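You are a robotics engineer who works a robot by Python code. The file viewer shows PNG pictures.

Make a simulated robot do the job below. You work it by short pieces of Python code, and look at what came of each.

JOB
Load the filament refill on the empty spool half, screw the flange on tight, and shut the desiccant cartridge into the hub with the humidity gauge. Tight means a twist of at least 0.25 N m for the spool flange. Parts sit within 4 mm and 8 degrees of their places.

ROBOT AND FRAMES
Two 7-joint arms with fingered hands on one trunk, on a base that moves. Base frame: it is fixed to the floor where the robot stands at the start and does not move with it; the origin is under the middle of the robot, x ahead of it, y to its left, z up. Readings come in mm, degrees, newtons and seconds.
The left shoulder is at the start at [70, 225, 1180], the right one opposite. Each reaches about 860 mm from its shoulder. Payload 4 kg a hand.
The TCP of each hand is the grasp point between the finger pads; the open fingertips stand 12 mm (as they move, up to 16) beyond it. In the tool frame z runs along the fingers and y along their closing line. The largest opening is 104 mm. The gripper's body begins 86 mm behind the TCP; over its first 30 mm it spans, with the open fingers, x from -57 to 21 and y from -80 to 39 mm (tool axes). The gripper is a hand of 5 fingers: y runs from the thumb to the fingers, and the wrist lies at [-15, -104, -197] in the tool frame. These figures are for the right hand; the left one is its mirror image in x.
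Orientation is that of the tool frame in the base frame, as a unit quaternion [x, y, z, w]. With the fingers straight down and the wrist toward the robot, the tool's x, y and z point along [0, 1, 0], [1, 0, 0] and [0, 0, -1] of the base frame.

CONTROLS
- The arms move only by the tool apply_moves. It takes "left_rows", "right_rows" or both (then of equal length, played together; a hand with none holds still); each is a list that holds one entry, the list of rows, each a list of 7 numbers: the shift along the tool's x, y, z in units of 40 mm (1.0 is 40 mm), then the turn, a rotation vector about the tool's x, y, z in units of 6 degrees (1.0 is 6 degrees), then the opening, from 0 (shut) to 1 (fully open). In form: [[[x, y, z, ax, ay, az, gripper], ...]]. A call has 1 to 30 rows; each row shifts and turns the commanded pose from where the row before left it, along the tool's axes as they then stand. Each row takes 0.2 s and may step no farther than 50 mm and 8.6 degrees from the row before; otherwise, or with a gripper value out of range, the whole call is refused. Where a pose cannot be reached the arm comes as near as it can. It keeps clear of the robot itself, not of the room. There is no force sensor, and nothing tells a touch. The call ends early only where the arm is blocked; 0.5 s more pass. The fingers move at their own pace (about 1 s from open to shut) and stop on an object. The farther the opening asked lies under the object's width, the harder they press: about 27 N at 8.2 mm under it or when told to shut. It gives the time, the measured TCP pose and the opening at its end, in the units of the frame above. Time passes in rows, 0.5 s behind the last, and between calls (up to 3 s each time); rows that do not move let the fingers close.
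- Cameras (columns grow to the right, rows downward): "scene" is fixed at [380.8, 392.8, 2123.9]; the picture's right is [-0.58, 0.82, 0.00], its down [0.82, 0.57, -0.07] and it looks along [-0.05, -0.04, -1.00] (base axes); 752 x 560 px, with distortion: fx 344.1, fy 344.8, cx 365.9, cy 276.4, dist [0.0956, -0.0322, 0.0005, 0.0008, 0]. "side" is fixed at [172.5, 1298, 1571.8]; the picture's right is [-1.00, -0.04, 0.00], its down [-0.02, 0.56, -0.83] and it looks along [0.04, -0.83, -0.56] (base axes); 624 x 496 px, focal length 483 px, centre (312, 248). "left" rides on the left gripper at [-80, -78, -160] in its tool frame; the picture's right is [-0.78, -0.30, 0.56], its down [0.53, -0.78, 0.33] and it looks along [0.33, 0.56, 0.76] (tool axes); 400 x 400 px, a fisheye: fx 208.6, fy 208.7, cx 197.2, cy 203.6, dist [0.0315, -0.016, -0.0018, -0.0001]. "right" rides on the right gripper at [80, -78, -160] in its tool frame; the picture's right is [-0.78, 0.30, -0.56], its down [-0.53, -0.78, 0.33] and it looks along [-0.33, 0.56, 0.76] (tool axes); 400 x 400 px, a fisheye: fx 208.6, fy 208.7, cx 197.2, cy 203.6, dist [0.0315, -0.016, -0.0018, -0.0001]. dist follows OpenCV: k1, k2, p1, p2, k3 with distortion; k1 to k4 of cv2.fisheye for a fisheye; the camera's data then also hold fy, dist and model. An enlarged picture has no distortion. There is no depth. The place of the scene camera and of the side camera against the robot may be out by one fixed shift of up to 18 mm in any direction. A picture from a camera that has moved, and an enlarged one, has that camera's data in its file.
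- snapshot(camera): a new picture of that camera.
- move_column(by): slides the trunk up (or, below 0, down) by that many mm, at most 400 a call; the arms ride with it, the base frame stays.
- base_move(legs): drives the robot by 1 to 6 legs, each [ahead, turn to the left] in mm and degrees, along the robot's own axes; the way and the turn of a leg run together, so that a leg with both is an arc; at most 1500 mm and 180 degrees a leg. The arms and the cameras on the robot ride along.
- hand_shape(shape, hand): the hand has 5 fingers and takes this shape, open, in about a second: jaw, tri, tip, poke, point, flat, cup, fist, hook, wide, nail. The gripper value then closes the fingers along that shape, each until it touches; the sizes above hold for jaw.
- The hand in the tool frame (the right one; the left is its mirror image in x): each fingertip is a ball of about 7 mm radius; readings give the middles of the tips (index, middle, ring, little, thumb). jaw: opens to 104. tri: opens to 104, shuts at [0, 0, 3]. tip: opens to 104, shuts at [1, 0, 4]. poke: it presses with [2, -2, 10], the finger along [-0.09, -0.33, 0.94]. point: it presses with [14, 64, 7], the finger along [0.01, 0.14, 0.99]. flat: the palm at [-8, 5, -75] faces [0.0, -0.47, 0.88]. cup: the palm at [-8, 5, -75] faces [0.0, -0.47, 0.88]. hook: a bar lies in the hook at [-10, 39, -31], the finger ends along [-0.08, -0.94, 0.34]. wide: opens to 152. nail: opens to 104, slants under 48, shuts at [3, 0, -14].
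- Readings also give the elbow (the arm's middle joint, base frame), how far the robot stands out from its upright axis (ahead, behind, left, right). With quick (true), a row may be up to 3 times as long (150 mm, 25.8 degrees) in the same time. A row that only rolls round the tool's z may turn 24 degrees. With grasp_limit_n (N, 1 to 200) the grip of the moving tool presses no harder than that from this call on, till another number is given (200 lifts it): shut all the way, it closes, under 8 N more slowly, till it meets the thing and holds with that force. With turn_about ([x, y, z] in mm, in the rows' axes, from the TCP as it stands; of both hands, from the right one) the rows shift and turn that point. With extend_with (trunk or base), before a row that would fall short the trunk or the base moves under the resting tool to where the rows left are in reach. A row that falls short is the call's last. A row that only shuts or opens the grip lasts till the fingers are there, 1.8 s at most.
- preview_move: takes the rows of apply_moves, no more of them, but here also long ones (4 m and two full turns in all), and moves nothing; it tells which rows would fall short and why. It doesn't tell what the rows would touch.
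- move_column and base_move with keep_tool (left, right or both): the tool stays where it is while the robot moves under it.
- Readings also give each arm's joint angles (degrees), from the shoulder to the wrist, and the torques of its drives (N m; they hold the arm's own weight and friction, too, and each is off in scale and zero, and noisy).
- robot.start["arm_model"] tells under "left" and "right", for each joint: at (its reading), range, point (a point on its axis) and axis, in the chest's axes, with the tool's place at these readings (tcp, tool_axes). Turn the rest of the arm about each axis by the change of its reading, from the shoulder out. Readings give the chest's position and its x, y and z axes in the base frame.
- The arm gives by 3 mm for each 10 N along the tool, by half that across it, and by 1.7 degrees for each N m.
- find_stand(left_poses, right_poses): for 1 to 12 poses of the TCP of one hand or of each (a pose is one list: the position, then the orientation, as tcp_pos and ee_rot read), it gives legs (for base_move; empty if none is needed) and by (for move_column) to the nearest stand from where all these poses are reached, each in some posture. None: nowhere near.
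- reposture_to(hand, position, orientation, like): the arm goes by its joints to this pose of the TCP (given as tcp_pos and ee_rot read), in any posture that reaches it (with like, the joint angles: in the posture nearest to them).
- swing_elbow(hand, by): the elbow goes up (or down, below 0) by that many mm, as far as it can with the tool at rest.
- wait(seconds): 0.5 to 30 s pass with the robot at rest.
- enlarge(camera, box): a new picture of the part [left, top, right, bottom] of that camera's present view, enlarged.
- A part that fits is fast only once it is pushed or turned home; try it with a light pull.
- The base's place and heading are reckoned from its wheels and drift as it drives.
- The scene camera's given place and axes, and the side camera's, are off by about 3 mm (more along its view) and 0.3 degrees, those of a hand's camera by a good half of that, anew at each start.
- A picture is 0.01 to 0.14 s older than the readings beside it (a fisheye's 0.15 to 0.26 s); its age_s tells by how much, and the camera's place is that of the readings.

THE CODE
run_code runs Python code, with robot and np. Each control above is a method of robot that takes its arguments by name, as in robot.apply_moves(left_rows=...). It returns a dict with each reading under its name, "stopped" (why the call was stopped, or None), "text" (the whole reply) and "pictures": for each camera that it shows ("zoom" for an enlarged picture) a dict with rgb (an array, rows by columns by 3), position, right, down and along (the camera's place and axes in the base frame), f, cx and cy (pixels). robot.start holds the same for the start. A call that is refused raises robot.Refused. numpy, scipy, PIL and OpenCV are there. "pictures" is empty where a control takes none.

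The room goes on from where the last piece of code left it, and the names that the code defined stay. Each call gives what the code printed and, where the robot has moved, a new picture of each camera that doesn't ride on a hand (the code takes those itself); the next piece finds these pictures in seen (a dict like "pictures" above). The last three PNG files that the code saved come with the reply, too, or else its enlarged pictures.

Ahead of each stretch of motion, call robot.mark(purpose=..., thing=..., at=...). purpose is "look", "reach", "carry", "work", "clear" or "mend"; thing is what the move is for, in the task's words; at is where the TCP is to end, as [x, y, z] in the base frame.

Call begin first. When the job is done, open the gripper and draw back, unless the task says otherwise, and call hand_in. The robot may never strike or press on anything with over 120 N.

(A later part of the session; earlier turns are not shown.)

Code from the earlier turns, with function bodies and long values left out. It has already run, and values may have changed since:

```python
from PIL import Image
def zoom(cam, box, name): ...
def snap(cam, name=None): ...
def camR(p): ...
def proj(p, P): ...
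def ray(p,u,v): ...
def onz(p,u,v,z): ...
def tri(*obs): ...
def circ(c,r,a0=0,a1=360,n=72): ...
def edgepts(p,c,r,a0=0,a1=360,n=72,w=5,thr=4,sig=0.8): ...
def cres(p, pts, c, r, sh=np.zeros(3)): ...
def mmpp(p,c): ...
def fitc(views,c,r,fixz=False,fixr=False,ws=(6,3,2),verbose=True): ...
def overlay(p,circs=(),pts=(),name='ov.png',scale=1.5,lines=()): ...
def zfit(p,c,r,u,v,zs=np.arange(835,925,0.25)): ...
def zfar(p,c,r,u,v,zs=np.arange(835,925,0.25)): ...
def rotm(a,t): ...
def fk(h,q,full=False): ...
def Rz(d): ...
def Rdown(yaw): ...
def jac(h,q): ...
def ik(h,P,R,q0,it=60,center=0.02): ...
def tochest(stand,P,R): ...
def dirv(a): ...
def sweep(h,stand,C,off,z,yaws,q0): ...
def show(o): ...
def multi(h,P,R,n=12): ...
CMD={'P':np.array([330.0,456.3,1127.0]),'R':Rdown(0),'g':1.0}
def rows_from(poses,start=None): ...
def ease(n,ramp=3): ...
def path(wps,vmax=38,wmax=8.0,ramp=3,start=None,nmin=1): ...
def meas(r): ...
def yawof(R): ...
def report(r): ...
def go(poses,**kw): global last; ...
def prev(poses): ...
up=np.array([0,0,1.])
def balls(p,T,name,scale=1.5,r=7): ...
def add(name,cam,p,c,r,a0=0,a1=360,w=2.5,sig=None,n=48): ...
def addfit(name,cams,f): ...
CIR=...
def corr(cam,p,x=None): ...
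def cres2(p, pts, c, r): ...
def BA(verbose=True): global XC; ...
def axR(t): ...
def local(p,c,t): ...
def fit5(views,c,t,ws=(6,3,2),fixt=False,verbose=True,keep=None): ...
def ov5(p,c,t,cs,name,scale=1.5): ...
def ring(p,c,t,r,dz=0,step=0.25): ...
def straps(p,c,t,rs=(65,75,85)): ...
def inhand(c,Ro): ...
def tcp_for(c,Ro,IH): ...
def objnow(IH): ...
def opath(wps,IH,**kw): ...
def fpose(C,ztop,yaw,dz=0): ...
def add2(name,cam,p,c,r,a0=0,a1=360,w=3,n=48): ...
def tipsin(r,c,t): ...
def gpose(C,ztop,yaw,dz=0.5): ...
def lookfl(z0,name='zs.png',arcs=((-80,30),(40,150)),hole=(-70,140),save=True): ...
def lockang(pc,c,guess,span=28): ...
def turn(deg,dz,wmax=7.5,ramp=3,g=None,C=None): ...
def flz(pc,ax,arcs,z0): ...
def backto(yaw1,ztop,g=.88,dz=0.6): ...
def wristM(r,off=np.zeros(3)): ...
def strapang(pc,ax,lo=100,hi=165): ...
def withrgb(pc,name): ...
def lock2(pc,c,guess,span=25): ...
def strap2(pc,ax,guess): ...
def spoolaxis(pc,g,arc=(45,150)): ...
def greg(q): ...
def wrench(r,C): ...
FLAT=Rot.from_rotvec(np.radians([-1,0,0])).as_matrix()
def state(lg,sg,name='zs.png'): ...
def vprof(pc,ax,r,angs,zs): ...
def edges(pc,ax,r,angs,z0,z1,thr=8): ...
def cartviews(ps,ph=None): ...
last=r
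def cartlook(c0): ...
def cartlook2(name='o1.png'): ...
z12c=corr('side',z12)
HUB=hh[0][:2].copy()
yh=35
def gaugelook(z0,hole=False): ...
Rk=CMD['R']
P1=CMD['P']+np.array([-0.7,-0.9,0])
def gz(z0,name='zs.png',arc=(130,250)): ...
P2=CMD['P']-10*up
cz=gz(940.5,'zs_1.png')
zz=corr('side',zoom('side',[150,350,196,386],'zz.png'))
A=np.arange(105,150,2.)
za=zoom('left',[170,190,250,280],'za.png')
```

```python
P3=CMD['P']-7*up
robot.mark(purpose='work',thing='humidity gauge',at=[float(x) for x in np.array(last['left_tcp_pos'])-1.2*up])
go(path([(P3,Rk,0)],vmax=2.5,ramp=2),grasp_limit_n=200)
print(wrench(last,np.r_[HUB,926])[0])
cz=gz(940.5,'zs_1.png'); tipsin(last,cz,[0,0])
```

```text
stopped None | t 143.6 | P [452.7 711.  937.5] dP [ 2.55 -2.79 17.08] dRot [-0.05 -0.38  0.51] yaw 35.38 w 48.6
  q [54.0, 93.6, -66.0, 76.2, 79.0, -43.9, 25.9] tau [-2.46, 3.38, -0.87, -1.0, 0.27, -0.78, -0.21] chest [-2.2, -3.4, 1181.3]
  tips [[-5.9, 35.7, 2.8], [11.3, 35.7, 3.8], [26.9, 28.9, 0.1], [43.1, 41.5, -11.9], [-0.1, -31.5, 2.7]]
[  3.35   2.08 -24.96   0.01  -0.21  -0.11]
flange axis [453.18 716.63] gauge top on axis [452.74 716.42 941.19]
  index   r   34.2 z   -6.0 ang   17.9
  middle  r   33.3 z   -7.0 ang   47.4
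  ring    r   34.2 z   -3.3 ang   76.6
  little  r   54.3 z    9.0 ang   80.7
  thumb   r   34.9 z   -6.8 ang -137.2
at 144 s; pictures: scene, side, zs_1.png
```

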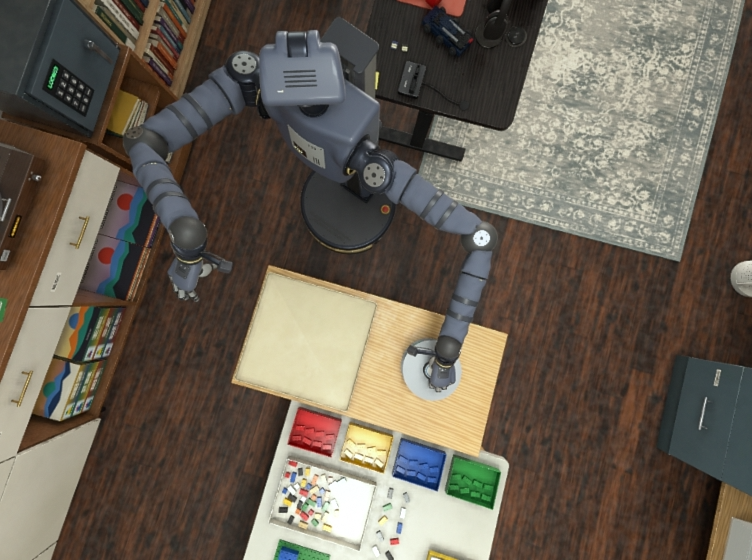

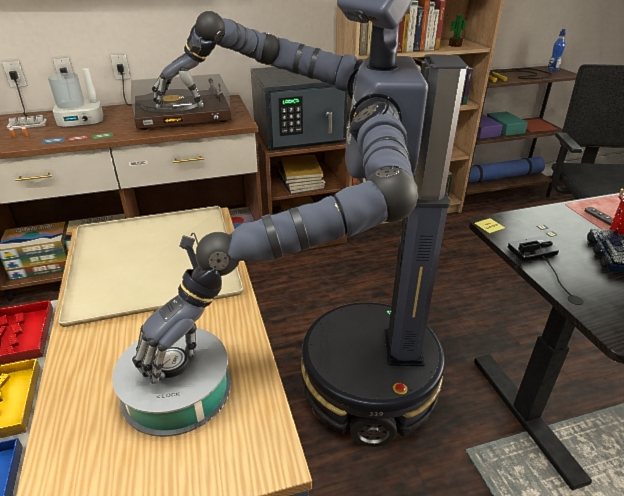

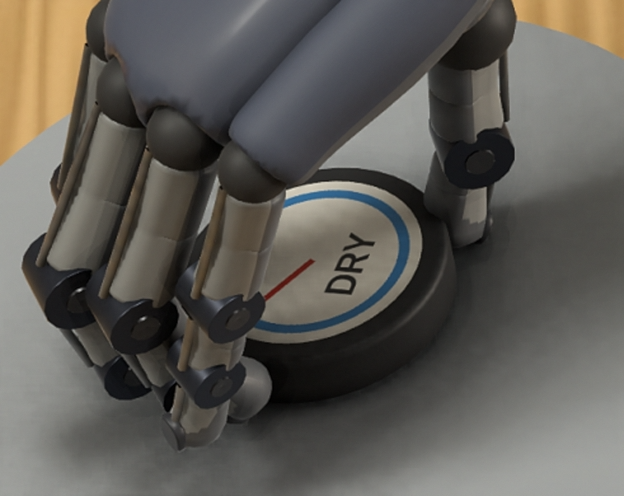

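```python
HUB=np.array([453.0,716.5])
Pu=np.r_[CMD['P'][:2],936.5]
robot.mark(purpose='work',thing='humidity gauge',at=[float(HUB[0]),float(HUB[1]),951.0])
go(path([(Pu,Rk,0)],vmax=6,ramp=2)+[(Pu,Rk,.72)])
cz=gz(940.5,'zs_0.png')
Rt=Rdown(yh)@FLAT; Pt=np.r_[HUB,957]+Rdown(yh)@np.array([-1.5,0,0])-np.array([1.0,-1.0,0])
go(path([(np.r_[Pu[:2],954],Rk,.72),(Pt+1*up,Rt,.5),(Pt,Rt,.3)],vmax=7,ramp=2)+[(Pt,Rt,.28)])
tipsin(last,cz,[0,0])
cz=gz(cz[2],'zs_1.png',arc=(120,190))
```

```text
stopped None | t 146.1 | P [451.  711.4 937.7] dP [ 0.85 -2.39  1.2 ] dRot [0.32 0.07 0.11] yaw 34.97 w 74.3
  q [53.9, 94.1, -65.7, 77.4, 78.3, -44.3, 26.2] tau [6.8, 10.7, 8.07, -2.18, -0.14, 0.81, -0.07] chest [-0.4, 0.4, 1180.8]
  tips [[-6.1, 44.7, 4.4], [11.0, 44.2, 3.0], [26.6, 45.3, -0.3], [43.2, 46.2, -13.9], [-0.1, -46.2, 3.0]]
flange axis [453.17 716.62] gauge top on axis [453.39 716.73 940.72]
stopped None | t 148.0 | P [453.  716.7 958.2] dP [0.14 0.43 1.2 ] dRot [ 0.24  0.14 -0.18] yaw 34.82 w 29.0
  q [55.2, 94.3, -63.6, 76.7, 79.2, -46.8, 24.3] tau [6.82, 10.94, 7.92, -1.61, -0.13, 0.81, -0.08] chest [-0.4, 0.5, 1180.8]
  tips [[-6.2, 18.6, 3.2], [10.2, 20.8, 2.1], [26.6, 22.5, -0.3], [42.8, 24.7, -12.3], [0.2, -20.4, 2.2]]
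  index   r   19.3 z   14.6 ang   16.7
  middle  r   23.0 z   15.8 ang   61.8
  ring    r   34.8 z   18.3 ang   85.2
  little  r   49.3 z   30.4 ang   95.5
  thumb   r   20.7 z   14.9 ang -146.3
flange axis [453.21 716.52] gauge top on axis [453.46 716.64 940.78]
at 148 s; pictures: scene, side, zs_0.png, zs_1.png
```

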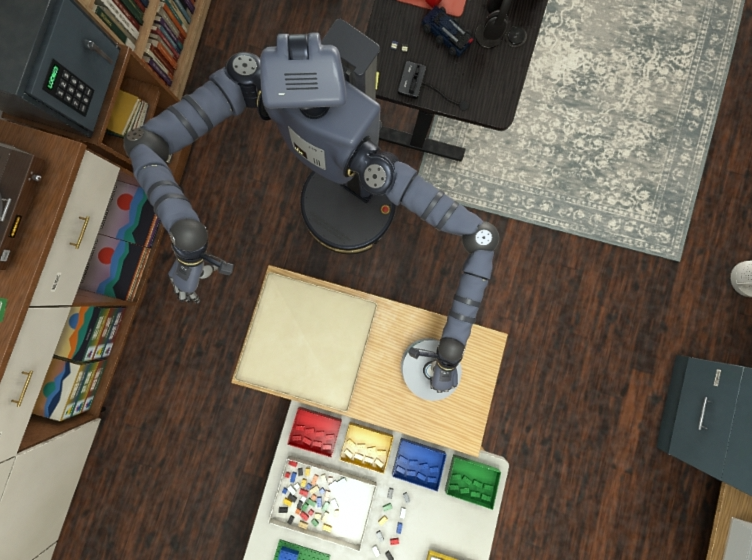

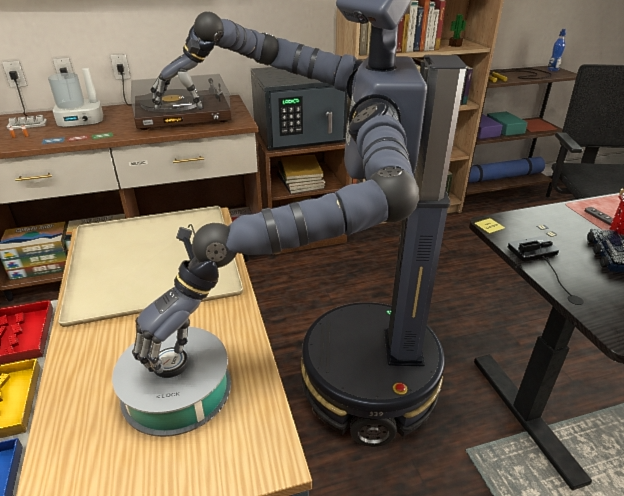

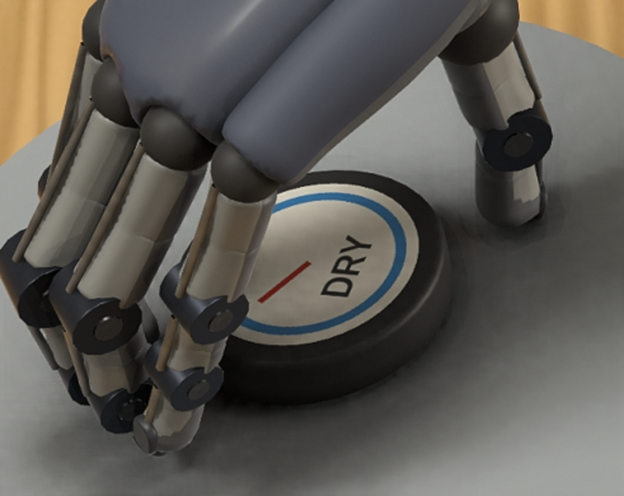

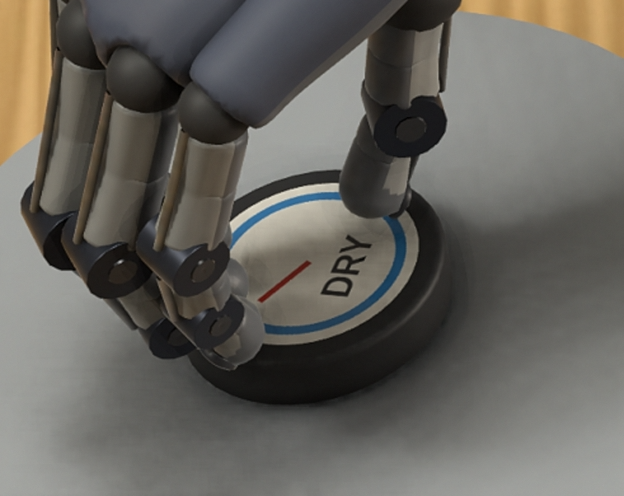

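```python
P4=np.r_[CMD['P'][:2],934.0]
go(path([(P4,Rt,.28)],vmax=4,ramp=2))
print(wrench(last,np.r_[HUB,926])[0])
cz=gz(940.3,'zs_1.png',arc=(120,190)); tipsin(last,cz,[0,0])
zz=corr('side',zoom('side',[150,350,196,386],'zz.png'))
print(edges(zz,cz[:2],30.9,np.arange(110,150,2.),922,945,thr=4))
```

```text
stopped None | t 149.9 | P [451.1 714.9 951.3] dP [-1.76 -1.37 17.3 ] dRot [ 0.02 -0.27  0.07] yaw 35.08 w 30.2
  q [54.2, 93.8, -64.3, 75.6, 80.3, -44.9, 24.0] tau [-2.35, 3.25, -1.56, -0.92, 0.08, -1.19, -0.43] chest [-2.8, -4.8, 1181.5]
  tips [[-5.7, 21.2, 4.2], [10.7, 22.3, 3.7], [26.6, 22.5, -0.3], [42.8, 24.7, -12.3], [-0.2, -21.4, 2.4]]
[  3.36   2.06 -24.99  -0.03   0.27  -0.19]
flange axis [453.23 716.52] gauge top on axis [453.05 716.44 939.54]
  index   r   19.7 z    8.0 ang   17.8
  middle  r   22.5 z    8.5 ang   63.0
  ring    r   33.2 z   12.5 ang   88.0
  little  r   48.0 z   24.5 ang   97.9
  thumb   r   23.8 z    8.9 ang -144.1
zz.png (496, 624, 3) {'position': array([ 172.5, 1298. , 1571.8]), 'right': array([-1.  , -0.04,  0.  ]), 'down': array([-0.02,  0.56, -0.83]), 'along': array([ 0.04, -0.83, -0.56]), 'f': 6549.7, 'cx': 2197.6, 'cy': -1379.8, 'age_s': 0.029}
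[(922.45, 10), (923.65, 12), (924.0, 12), (925.1, 19), (926.1, 64), (926.95, 6), (927.5, 5), (928.65, 5), (929.4, 4), (937.8, 16), (939.1, 9), (939.7, 9), (940.75, 9), (944.75, 7)]
at 150 s; pictures: scene, side, zs_1.png, zz.png
```

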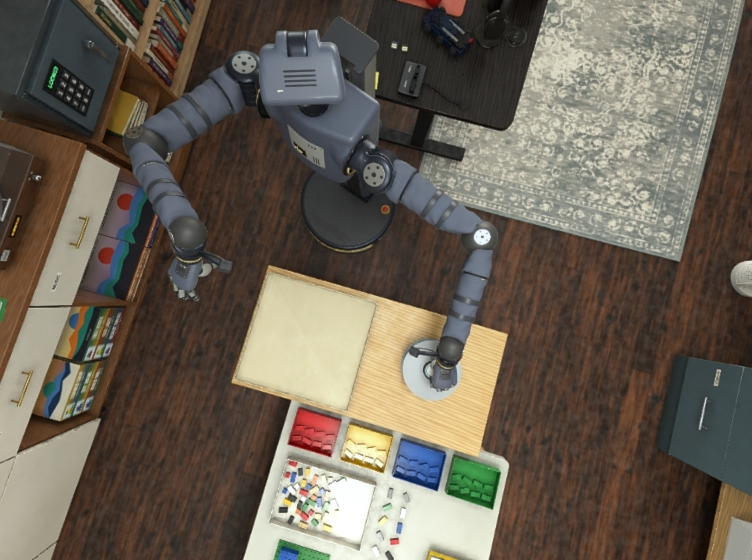

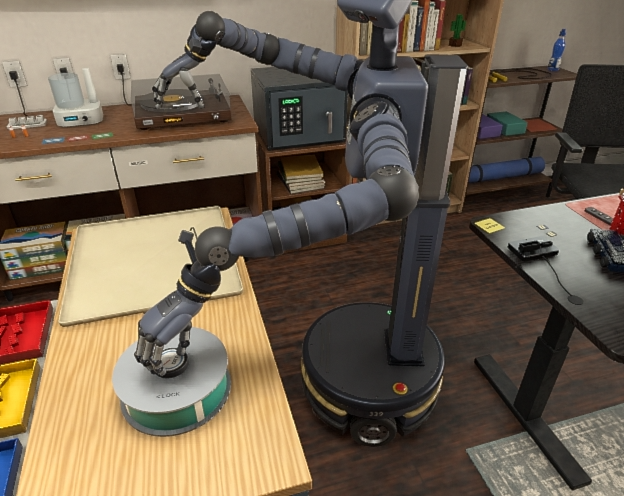

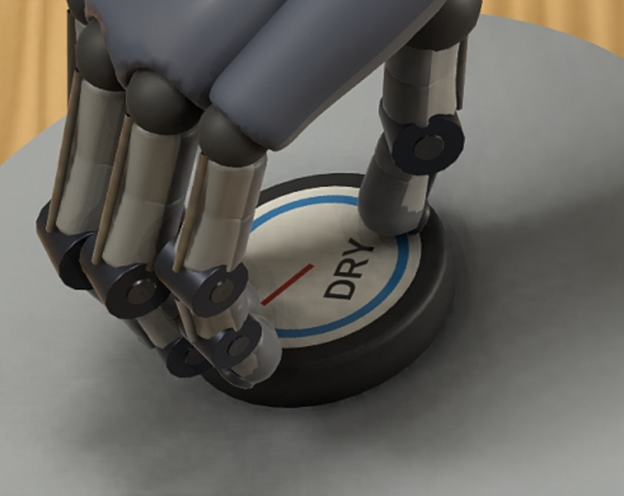

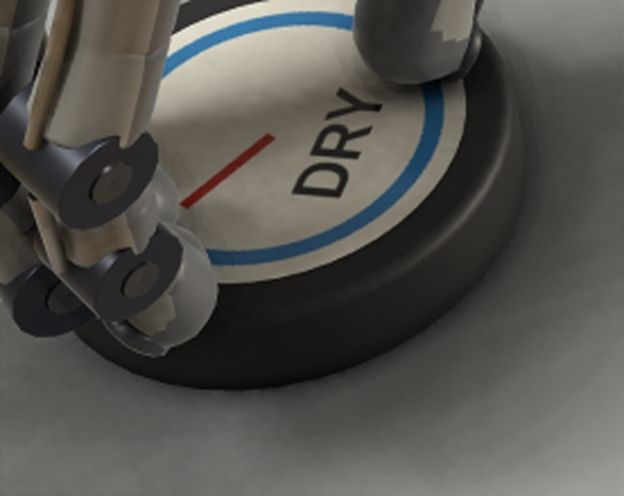

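```python
Pa=np.r_[CMD['P'][:2],957.0]; Pb=np.r_[CMD['P'][:2]+np.array([-0.6,-0.6]),938.6]
robot.mark(purpose='reach',thing='humidity gauge',at=[float(x) for x in Pb])
go(path([(Pa-4*up,Rt,.28),(Pa,Rt,.6),(Pa-2*up,Rt,.76)],vmax=7,ramp=2)+[(Pa-2*up,Rt,.76)])
cz=gz(939.7,'zs_0.png')
if cz[2]<940.2:
    go(path([(Pb,Rt,.72)],vmax=6,ramp=2)+[(Pb,Rt,0.0)],grasp_limit_n=14)
    w0=wrench(last,np.r_[HUB,926])[0]; print(w0); cz=gz(939.7,'zs_1.png'); tipsin(last,cz,[0,0])
    robot.mark(purpose='work',thing='humidity gauge',at=[float(x) for x in Pb])
    go(path([(Pb+3.2*up,Rt,0)],vmax=1.2,ramp=1))
    w1=wrench(last,np.r_[HUB,926])[0]; print(w1); cz=gz(939.9,'zs_2.png'); tipsin(last,cz,[0,0])
```

```text
stopped None | t 151.5 | P [454.1 715.2 955.5] dP [ 1.24 -1.07  0.5 ] dRot [ 0.34  0.09 -0.28] yaw 34.71 w 78.4
  q [54.5, 94.4, -63.3, 76.8, 79.2, -46.3, 24.5] tau [6.48, 10.84, 7.76, -1.71, -0.16, 0.86, -0.03] chest [0.4, 0.4, 1180.4]
  tips [[-6.1, 46.1, 3.7], [11.2, 45.7, 4.1], [27.1, 47.2, -0.4], [42.6, 48.9, -14.4], [-0.4, -48.2, 3.0]]
flange axis [453.2  716.51] gauge top on axis [453.14 716.48 939.57]
stopped None | t 153.9 | P [452.8 714.6 939.8] dP [ 0.54 -1.07  1.2 ] dRot [ 0.24  0.14 -0.18] yaw 34.82 w 53.1
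  q [53.0, 94.2, -64.9, 76.9, 79.2, -43.5, 25.6] tau [6.58, 11.78, 7.83, -1.68, -0.19, 0.96, -0.02] chest [0.3, 0.3, 1180.4]
  tips [[-6.0, 33.6, 3.6], [11.6, 33.8, 3.8], [27.1, 29.0, -0.1], [42.2, 32.0, -12.3], [-0.2, -34.8, 3.0]]
[-2.62 -1.8  -0.47  0.51 -0.68  0.11]
flange axis [453.23 716.51] gauge top on axis [453.15 716.48 939.57]
  index   r   33.1 z   -2.8 ang   22.0
  middle  r   34.1 z   -2.9 ang   52.4
  ring    r   37.8 z    1.0 ang   77.8
  little  r   50.9 z   13.3 ang   88.1
  thumb   r   36.1 z   -3.4 ang -142.8
stopped None | t 154.7 | P [452.5 715.5 939.4] dP [ 0.24 -0.17 -2.4 ] dRot [ 0.29  0.24 -0.18] yaw 34.82 w 51.4
  q [53.1, 94.3, -64.7, 77.0, 79.1, -43.9, 25.7] tau [9.28, 12.53, 10.55, -1.91, -0.37, 1.46, 0.02] chest [-0.3, 0.6, 1180.9]
  tips [[-6.9, 34.5, 4.3], [11.4, 32.4, 3.7], [27.2, 27.5, 0.5], [41.2, 29.7, -12.1], [-0.2, -34.8, 3.0]]
[ 1.61 -0.64  6.04  0.28  0.38  0.27]
flange axis [453.22 716.51] gauge top on axis [453.15 716.48 939.58]
  index   r   34.3 z   -3.9 ang   22.5
  middle  r   33.2 z   -3.3 ang   54.1
  ring    r   37.6 z   -0.0 ang   80.2
  little  r   49.6 z   12.7 ang   89.9
  thumb   r   35.8 z   -3.8 ang -144.2
at 155 s; pictures: scene, side, zs_0.png, zs_1.png, zs_2.png
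```

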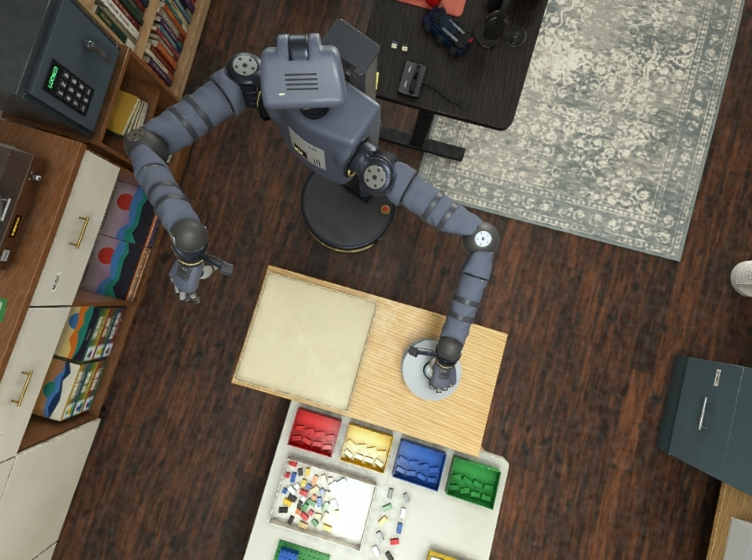

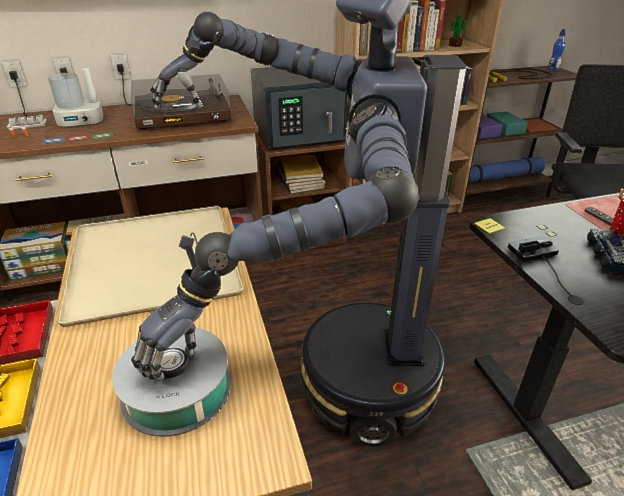

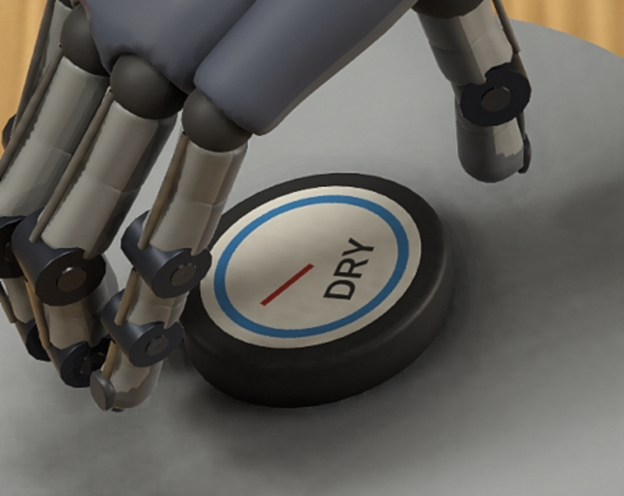

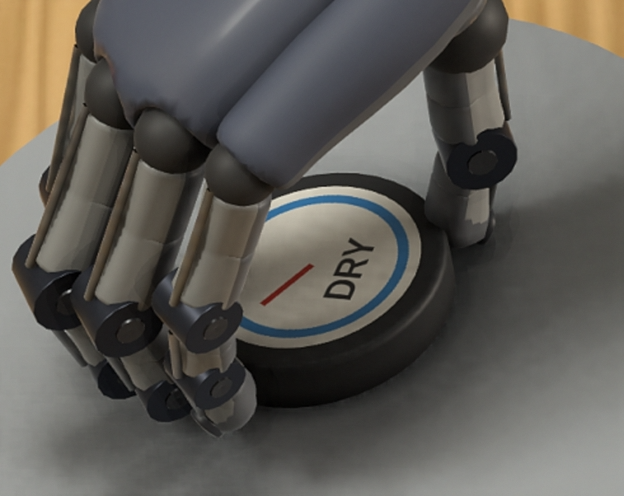

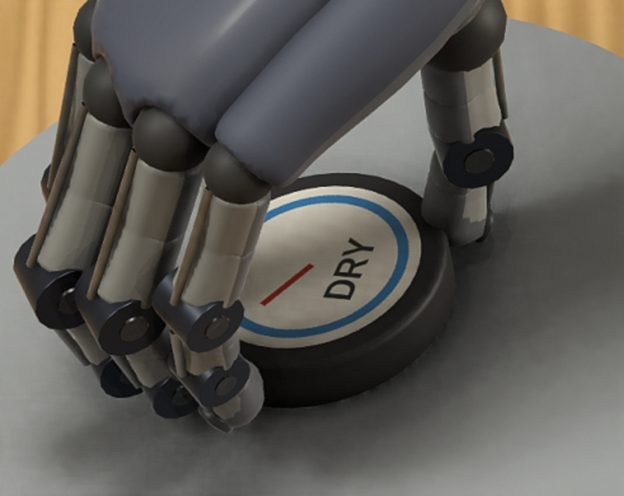

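```python
Pe=np.array([420,545,1040.])
robot.mark(purpose='clear',thing='humidity gauge',at=[float(x) for x in Pe])
p=[(CMD['P'],Rt,.76)]+path([(CMD['P']+np.array([0,-4,32]),Rt,.9),(Pe,Rdown(25),1.0)],vmax=36,ramp=3,start=(CMD['P'],Rt,.76))
r=robot.preview_move(left_rows=[rows_from(p)]); print(r['text'].split('\n')[0])
if r['text'].startswith('every row'):
    go(p,grasp_limit_n=200)
    q=corr('side',zoom('side',[108,312,244,440],'f1.png')); t_=corr('scene',zoom('scene',[392,326,476,408],'f2.png'))
    c,t=fit5([(q,99.8,0,-180,-20),(t_,99.8,0,-40,160)],np.r_[HUB,926.3],[0,0],ws=(5,3,2))
    g_,tg_=fit5([(q,25,0,0,360),(t_,25,0,0,360)],np.r_[HUB,939.6],[0,0],ws=(4,2))
    l=lock2(q,np.r_[c[:2],926.2],102,20); s=strap2(q,c[:2],131); print('LOCK',l,'strap',s,'rel',l-s)
    a=Image.fromarray(robot.start['pictures']['scene']['rgb']); b=Image.fromarray(snap('scene')['rgb'])
    im=Image.new('RGB',(1504,560)); im.paste(a,(0,0)); im.paste(b,(752,0)); im.save('f3.png')
```

```text
every row is in reach
stopped None | t 157.9 | P [ 420.4  543.3 1038.6] dP [ 0.4 -1.7 -1.4] dRot [0.34 0.33 0.16] yaw 25.16 w 102.6
  q [60.8, 105.7, -57.3, 113.8, 75.1, -61.9, 41.2] tau [4.22, 7.22, 7.95, -2.4, -0.29, 0.64, -0.1] chest [0.9, 0.4, 1183.1]
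  tips [[-6.4, 57.2, 2.7], [11.3, 59.6, 4.3], [28.0, 58.7, 1.5], [42.2, 55.4, -17.7], [0.1, -59.7, 2.1]]
f1.png (496, 624, 3) {'position': array([ 172.5, 1298. , 1571.8]), 'right': array([-1.  , -0.04,  0.  ]), 'down': array([-0.02,  0.56, -0.83]), 'along': array([ 0.04, -0.83, -0.56]), 'f': 1871.0, 'cx': 839.0, 'cy': -248.0, 'age_s': 0.022}
f2.png (561, 752, 3) {'position': array([ 380.8,  392.8, 2123.9]), 'right': array([-0.58,  0.82,  0.  ]), 'down': array([ 0.82,  0.57, -0.07]), 'along': array([-0.05, -0.04, -1.  ]), 'f': 2393.3, 'cx': -92.0, 'cy': -340.0, 'age_s': 0.025}
c [452.98 716.55 926.11] tilt [ 0.01 -0.05] [(59, 0.08), (60, 0.05)]
c [453.05 716.36 939.51] tilt [-0.12 -0.1 ] [(60, 0.05), (60, 0.02)]
LOCK 103.6693801536759 strap 132.86666666664885 rel -29.19728651297295
at 158 s; pictures: scene, side, f1.png, f2.png, f3.png
```

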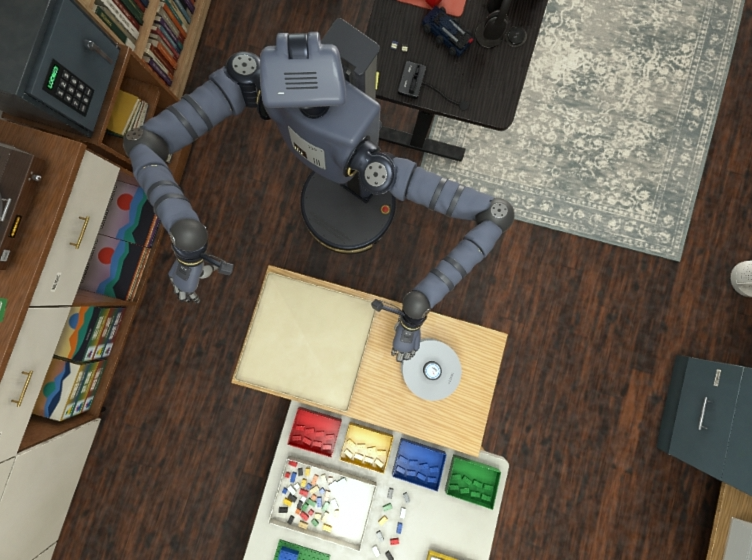

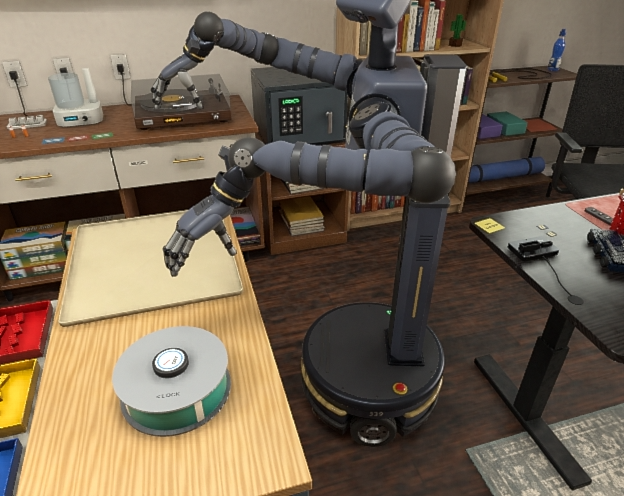

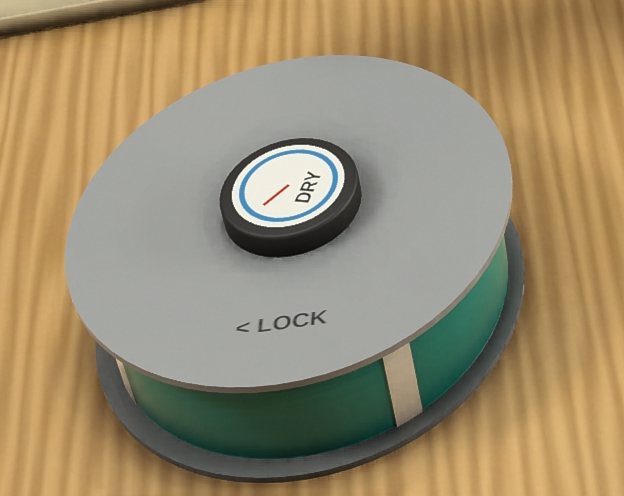

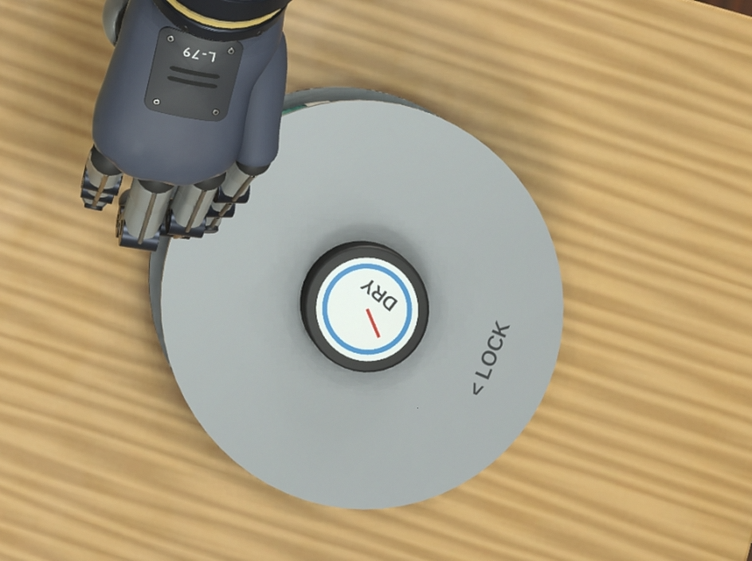

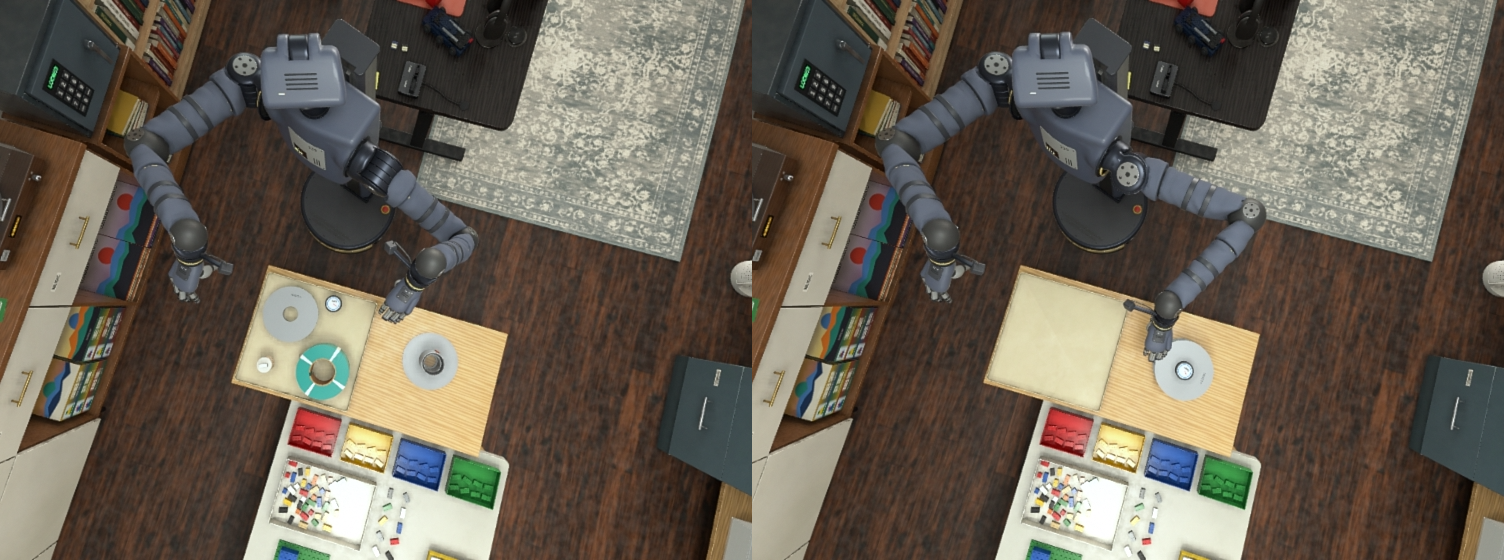

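Request:
hand_in()

```text
Handed in.
```

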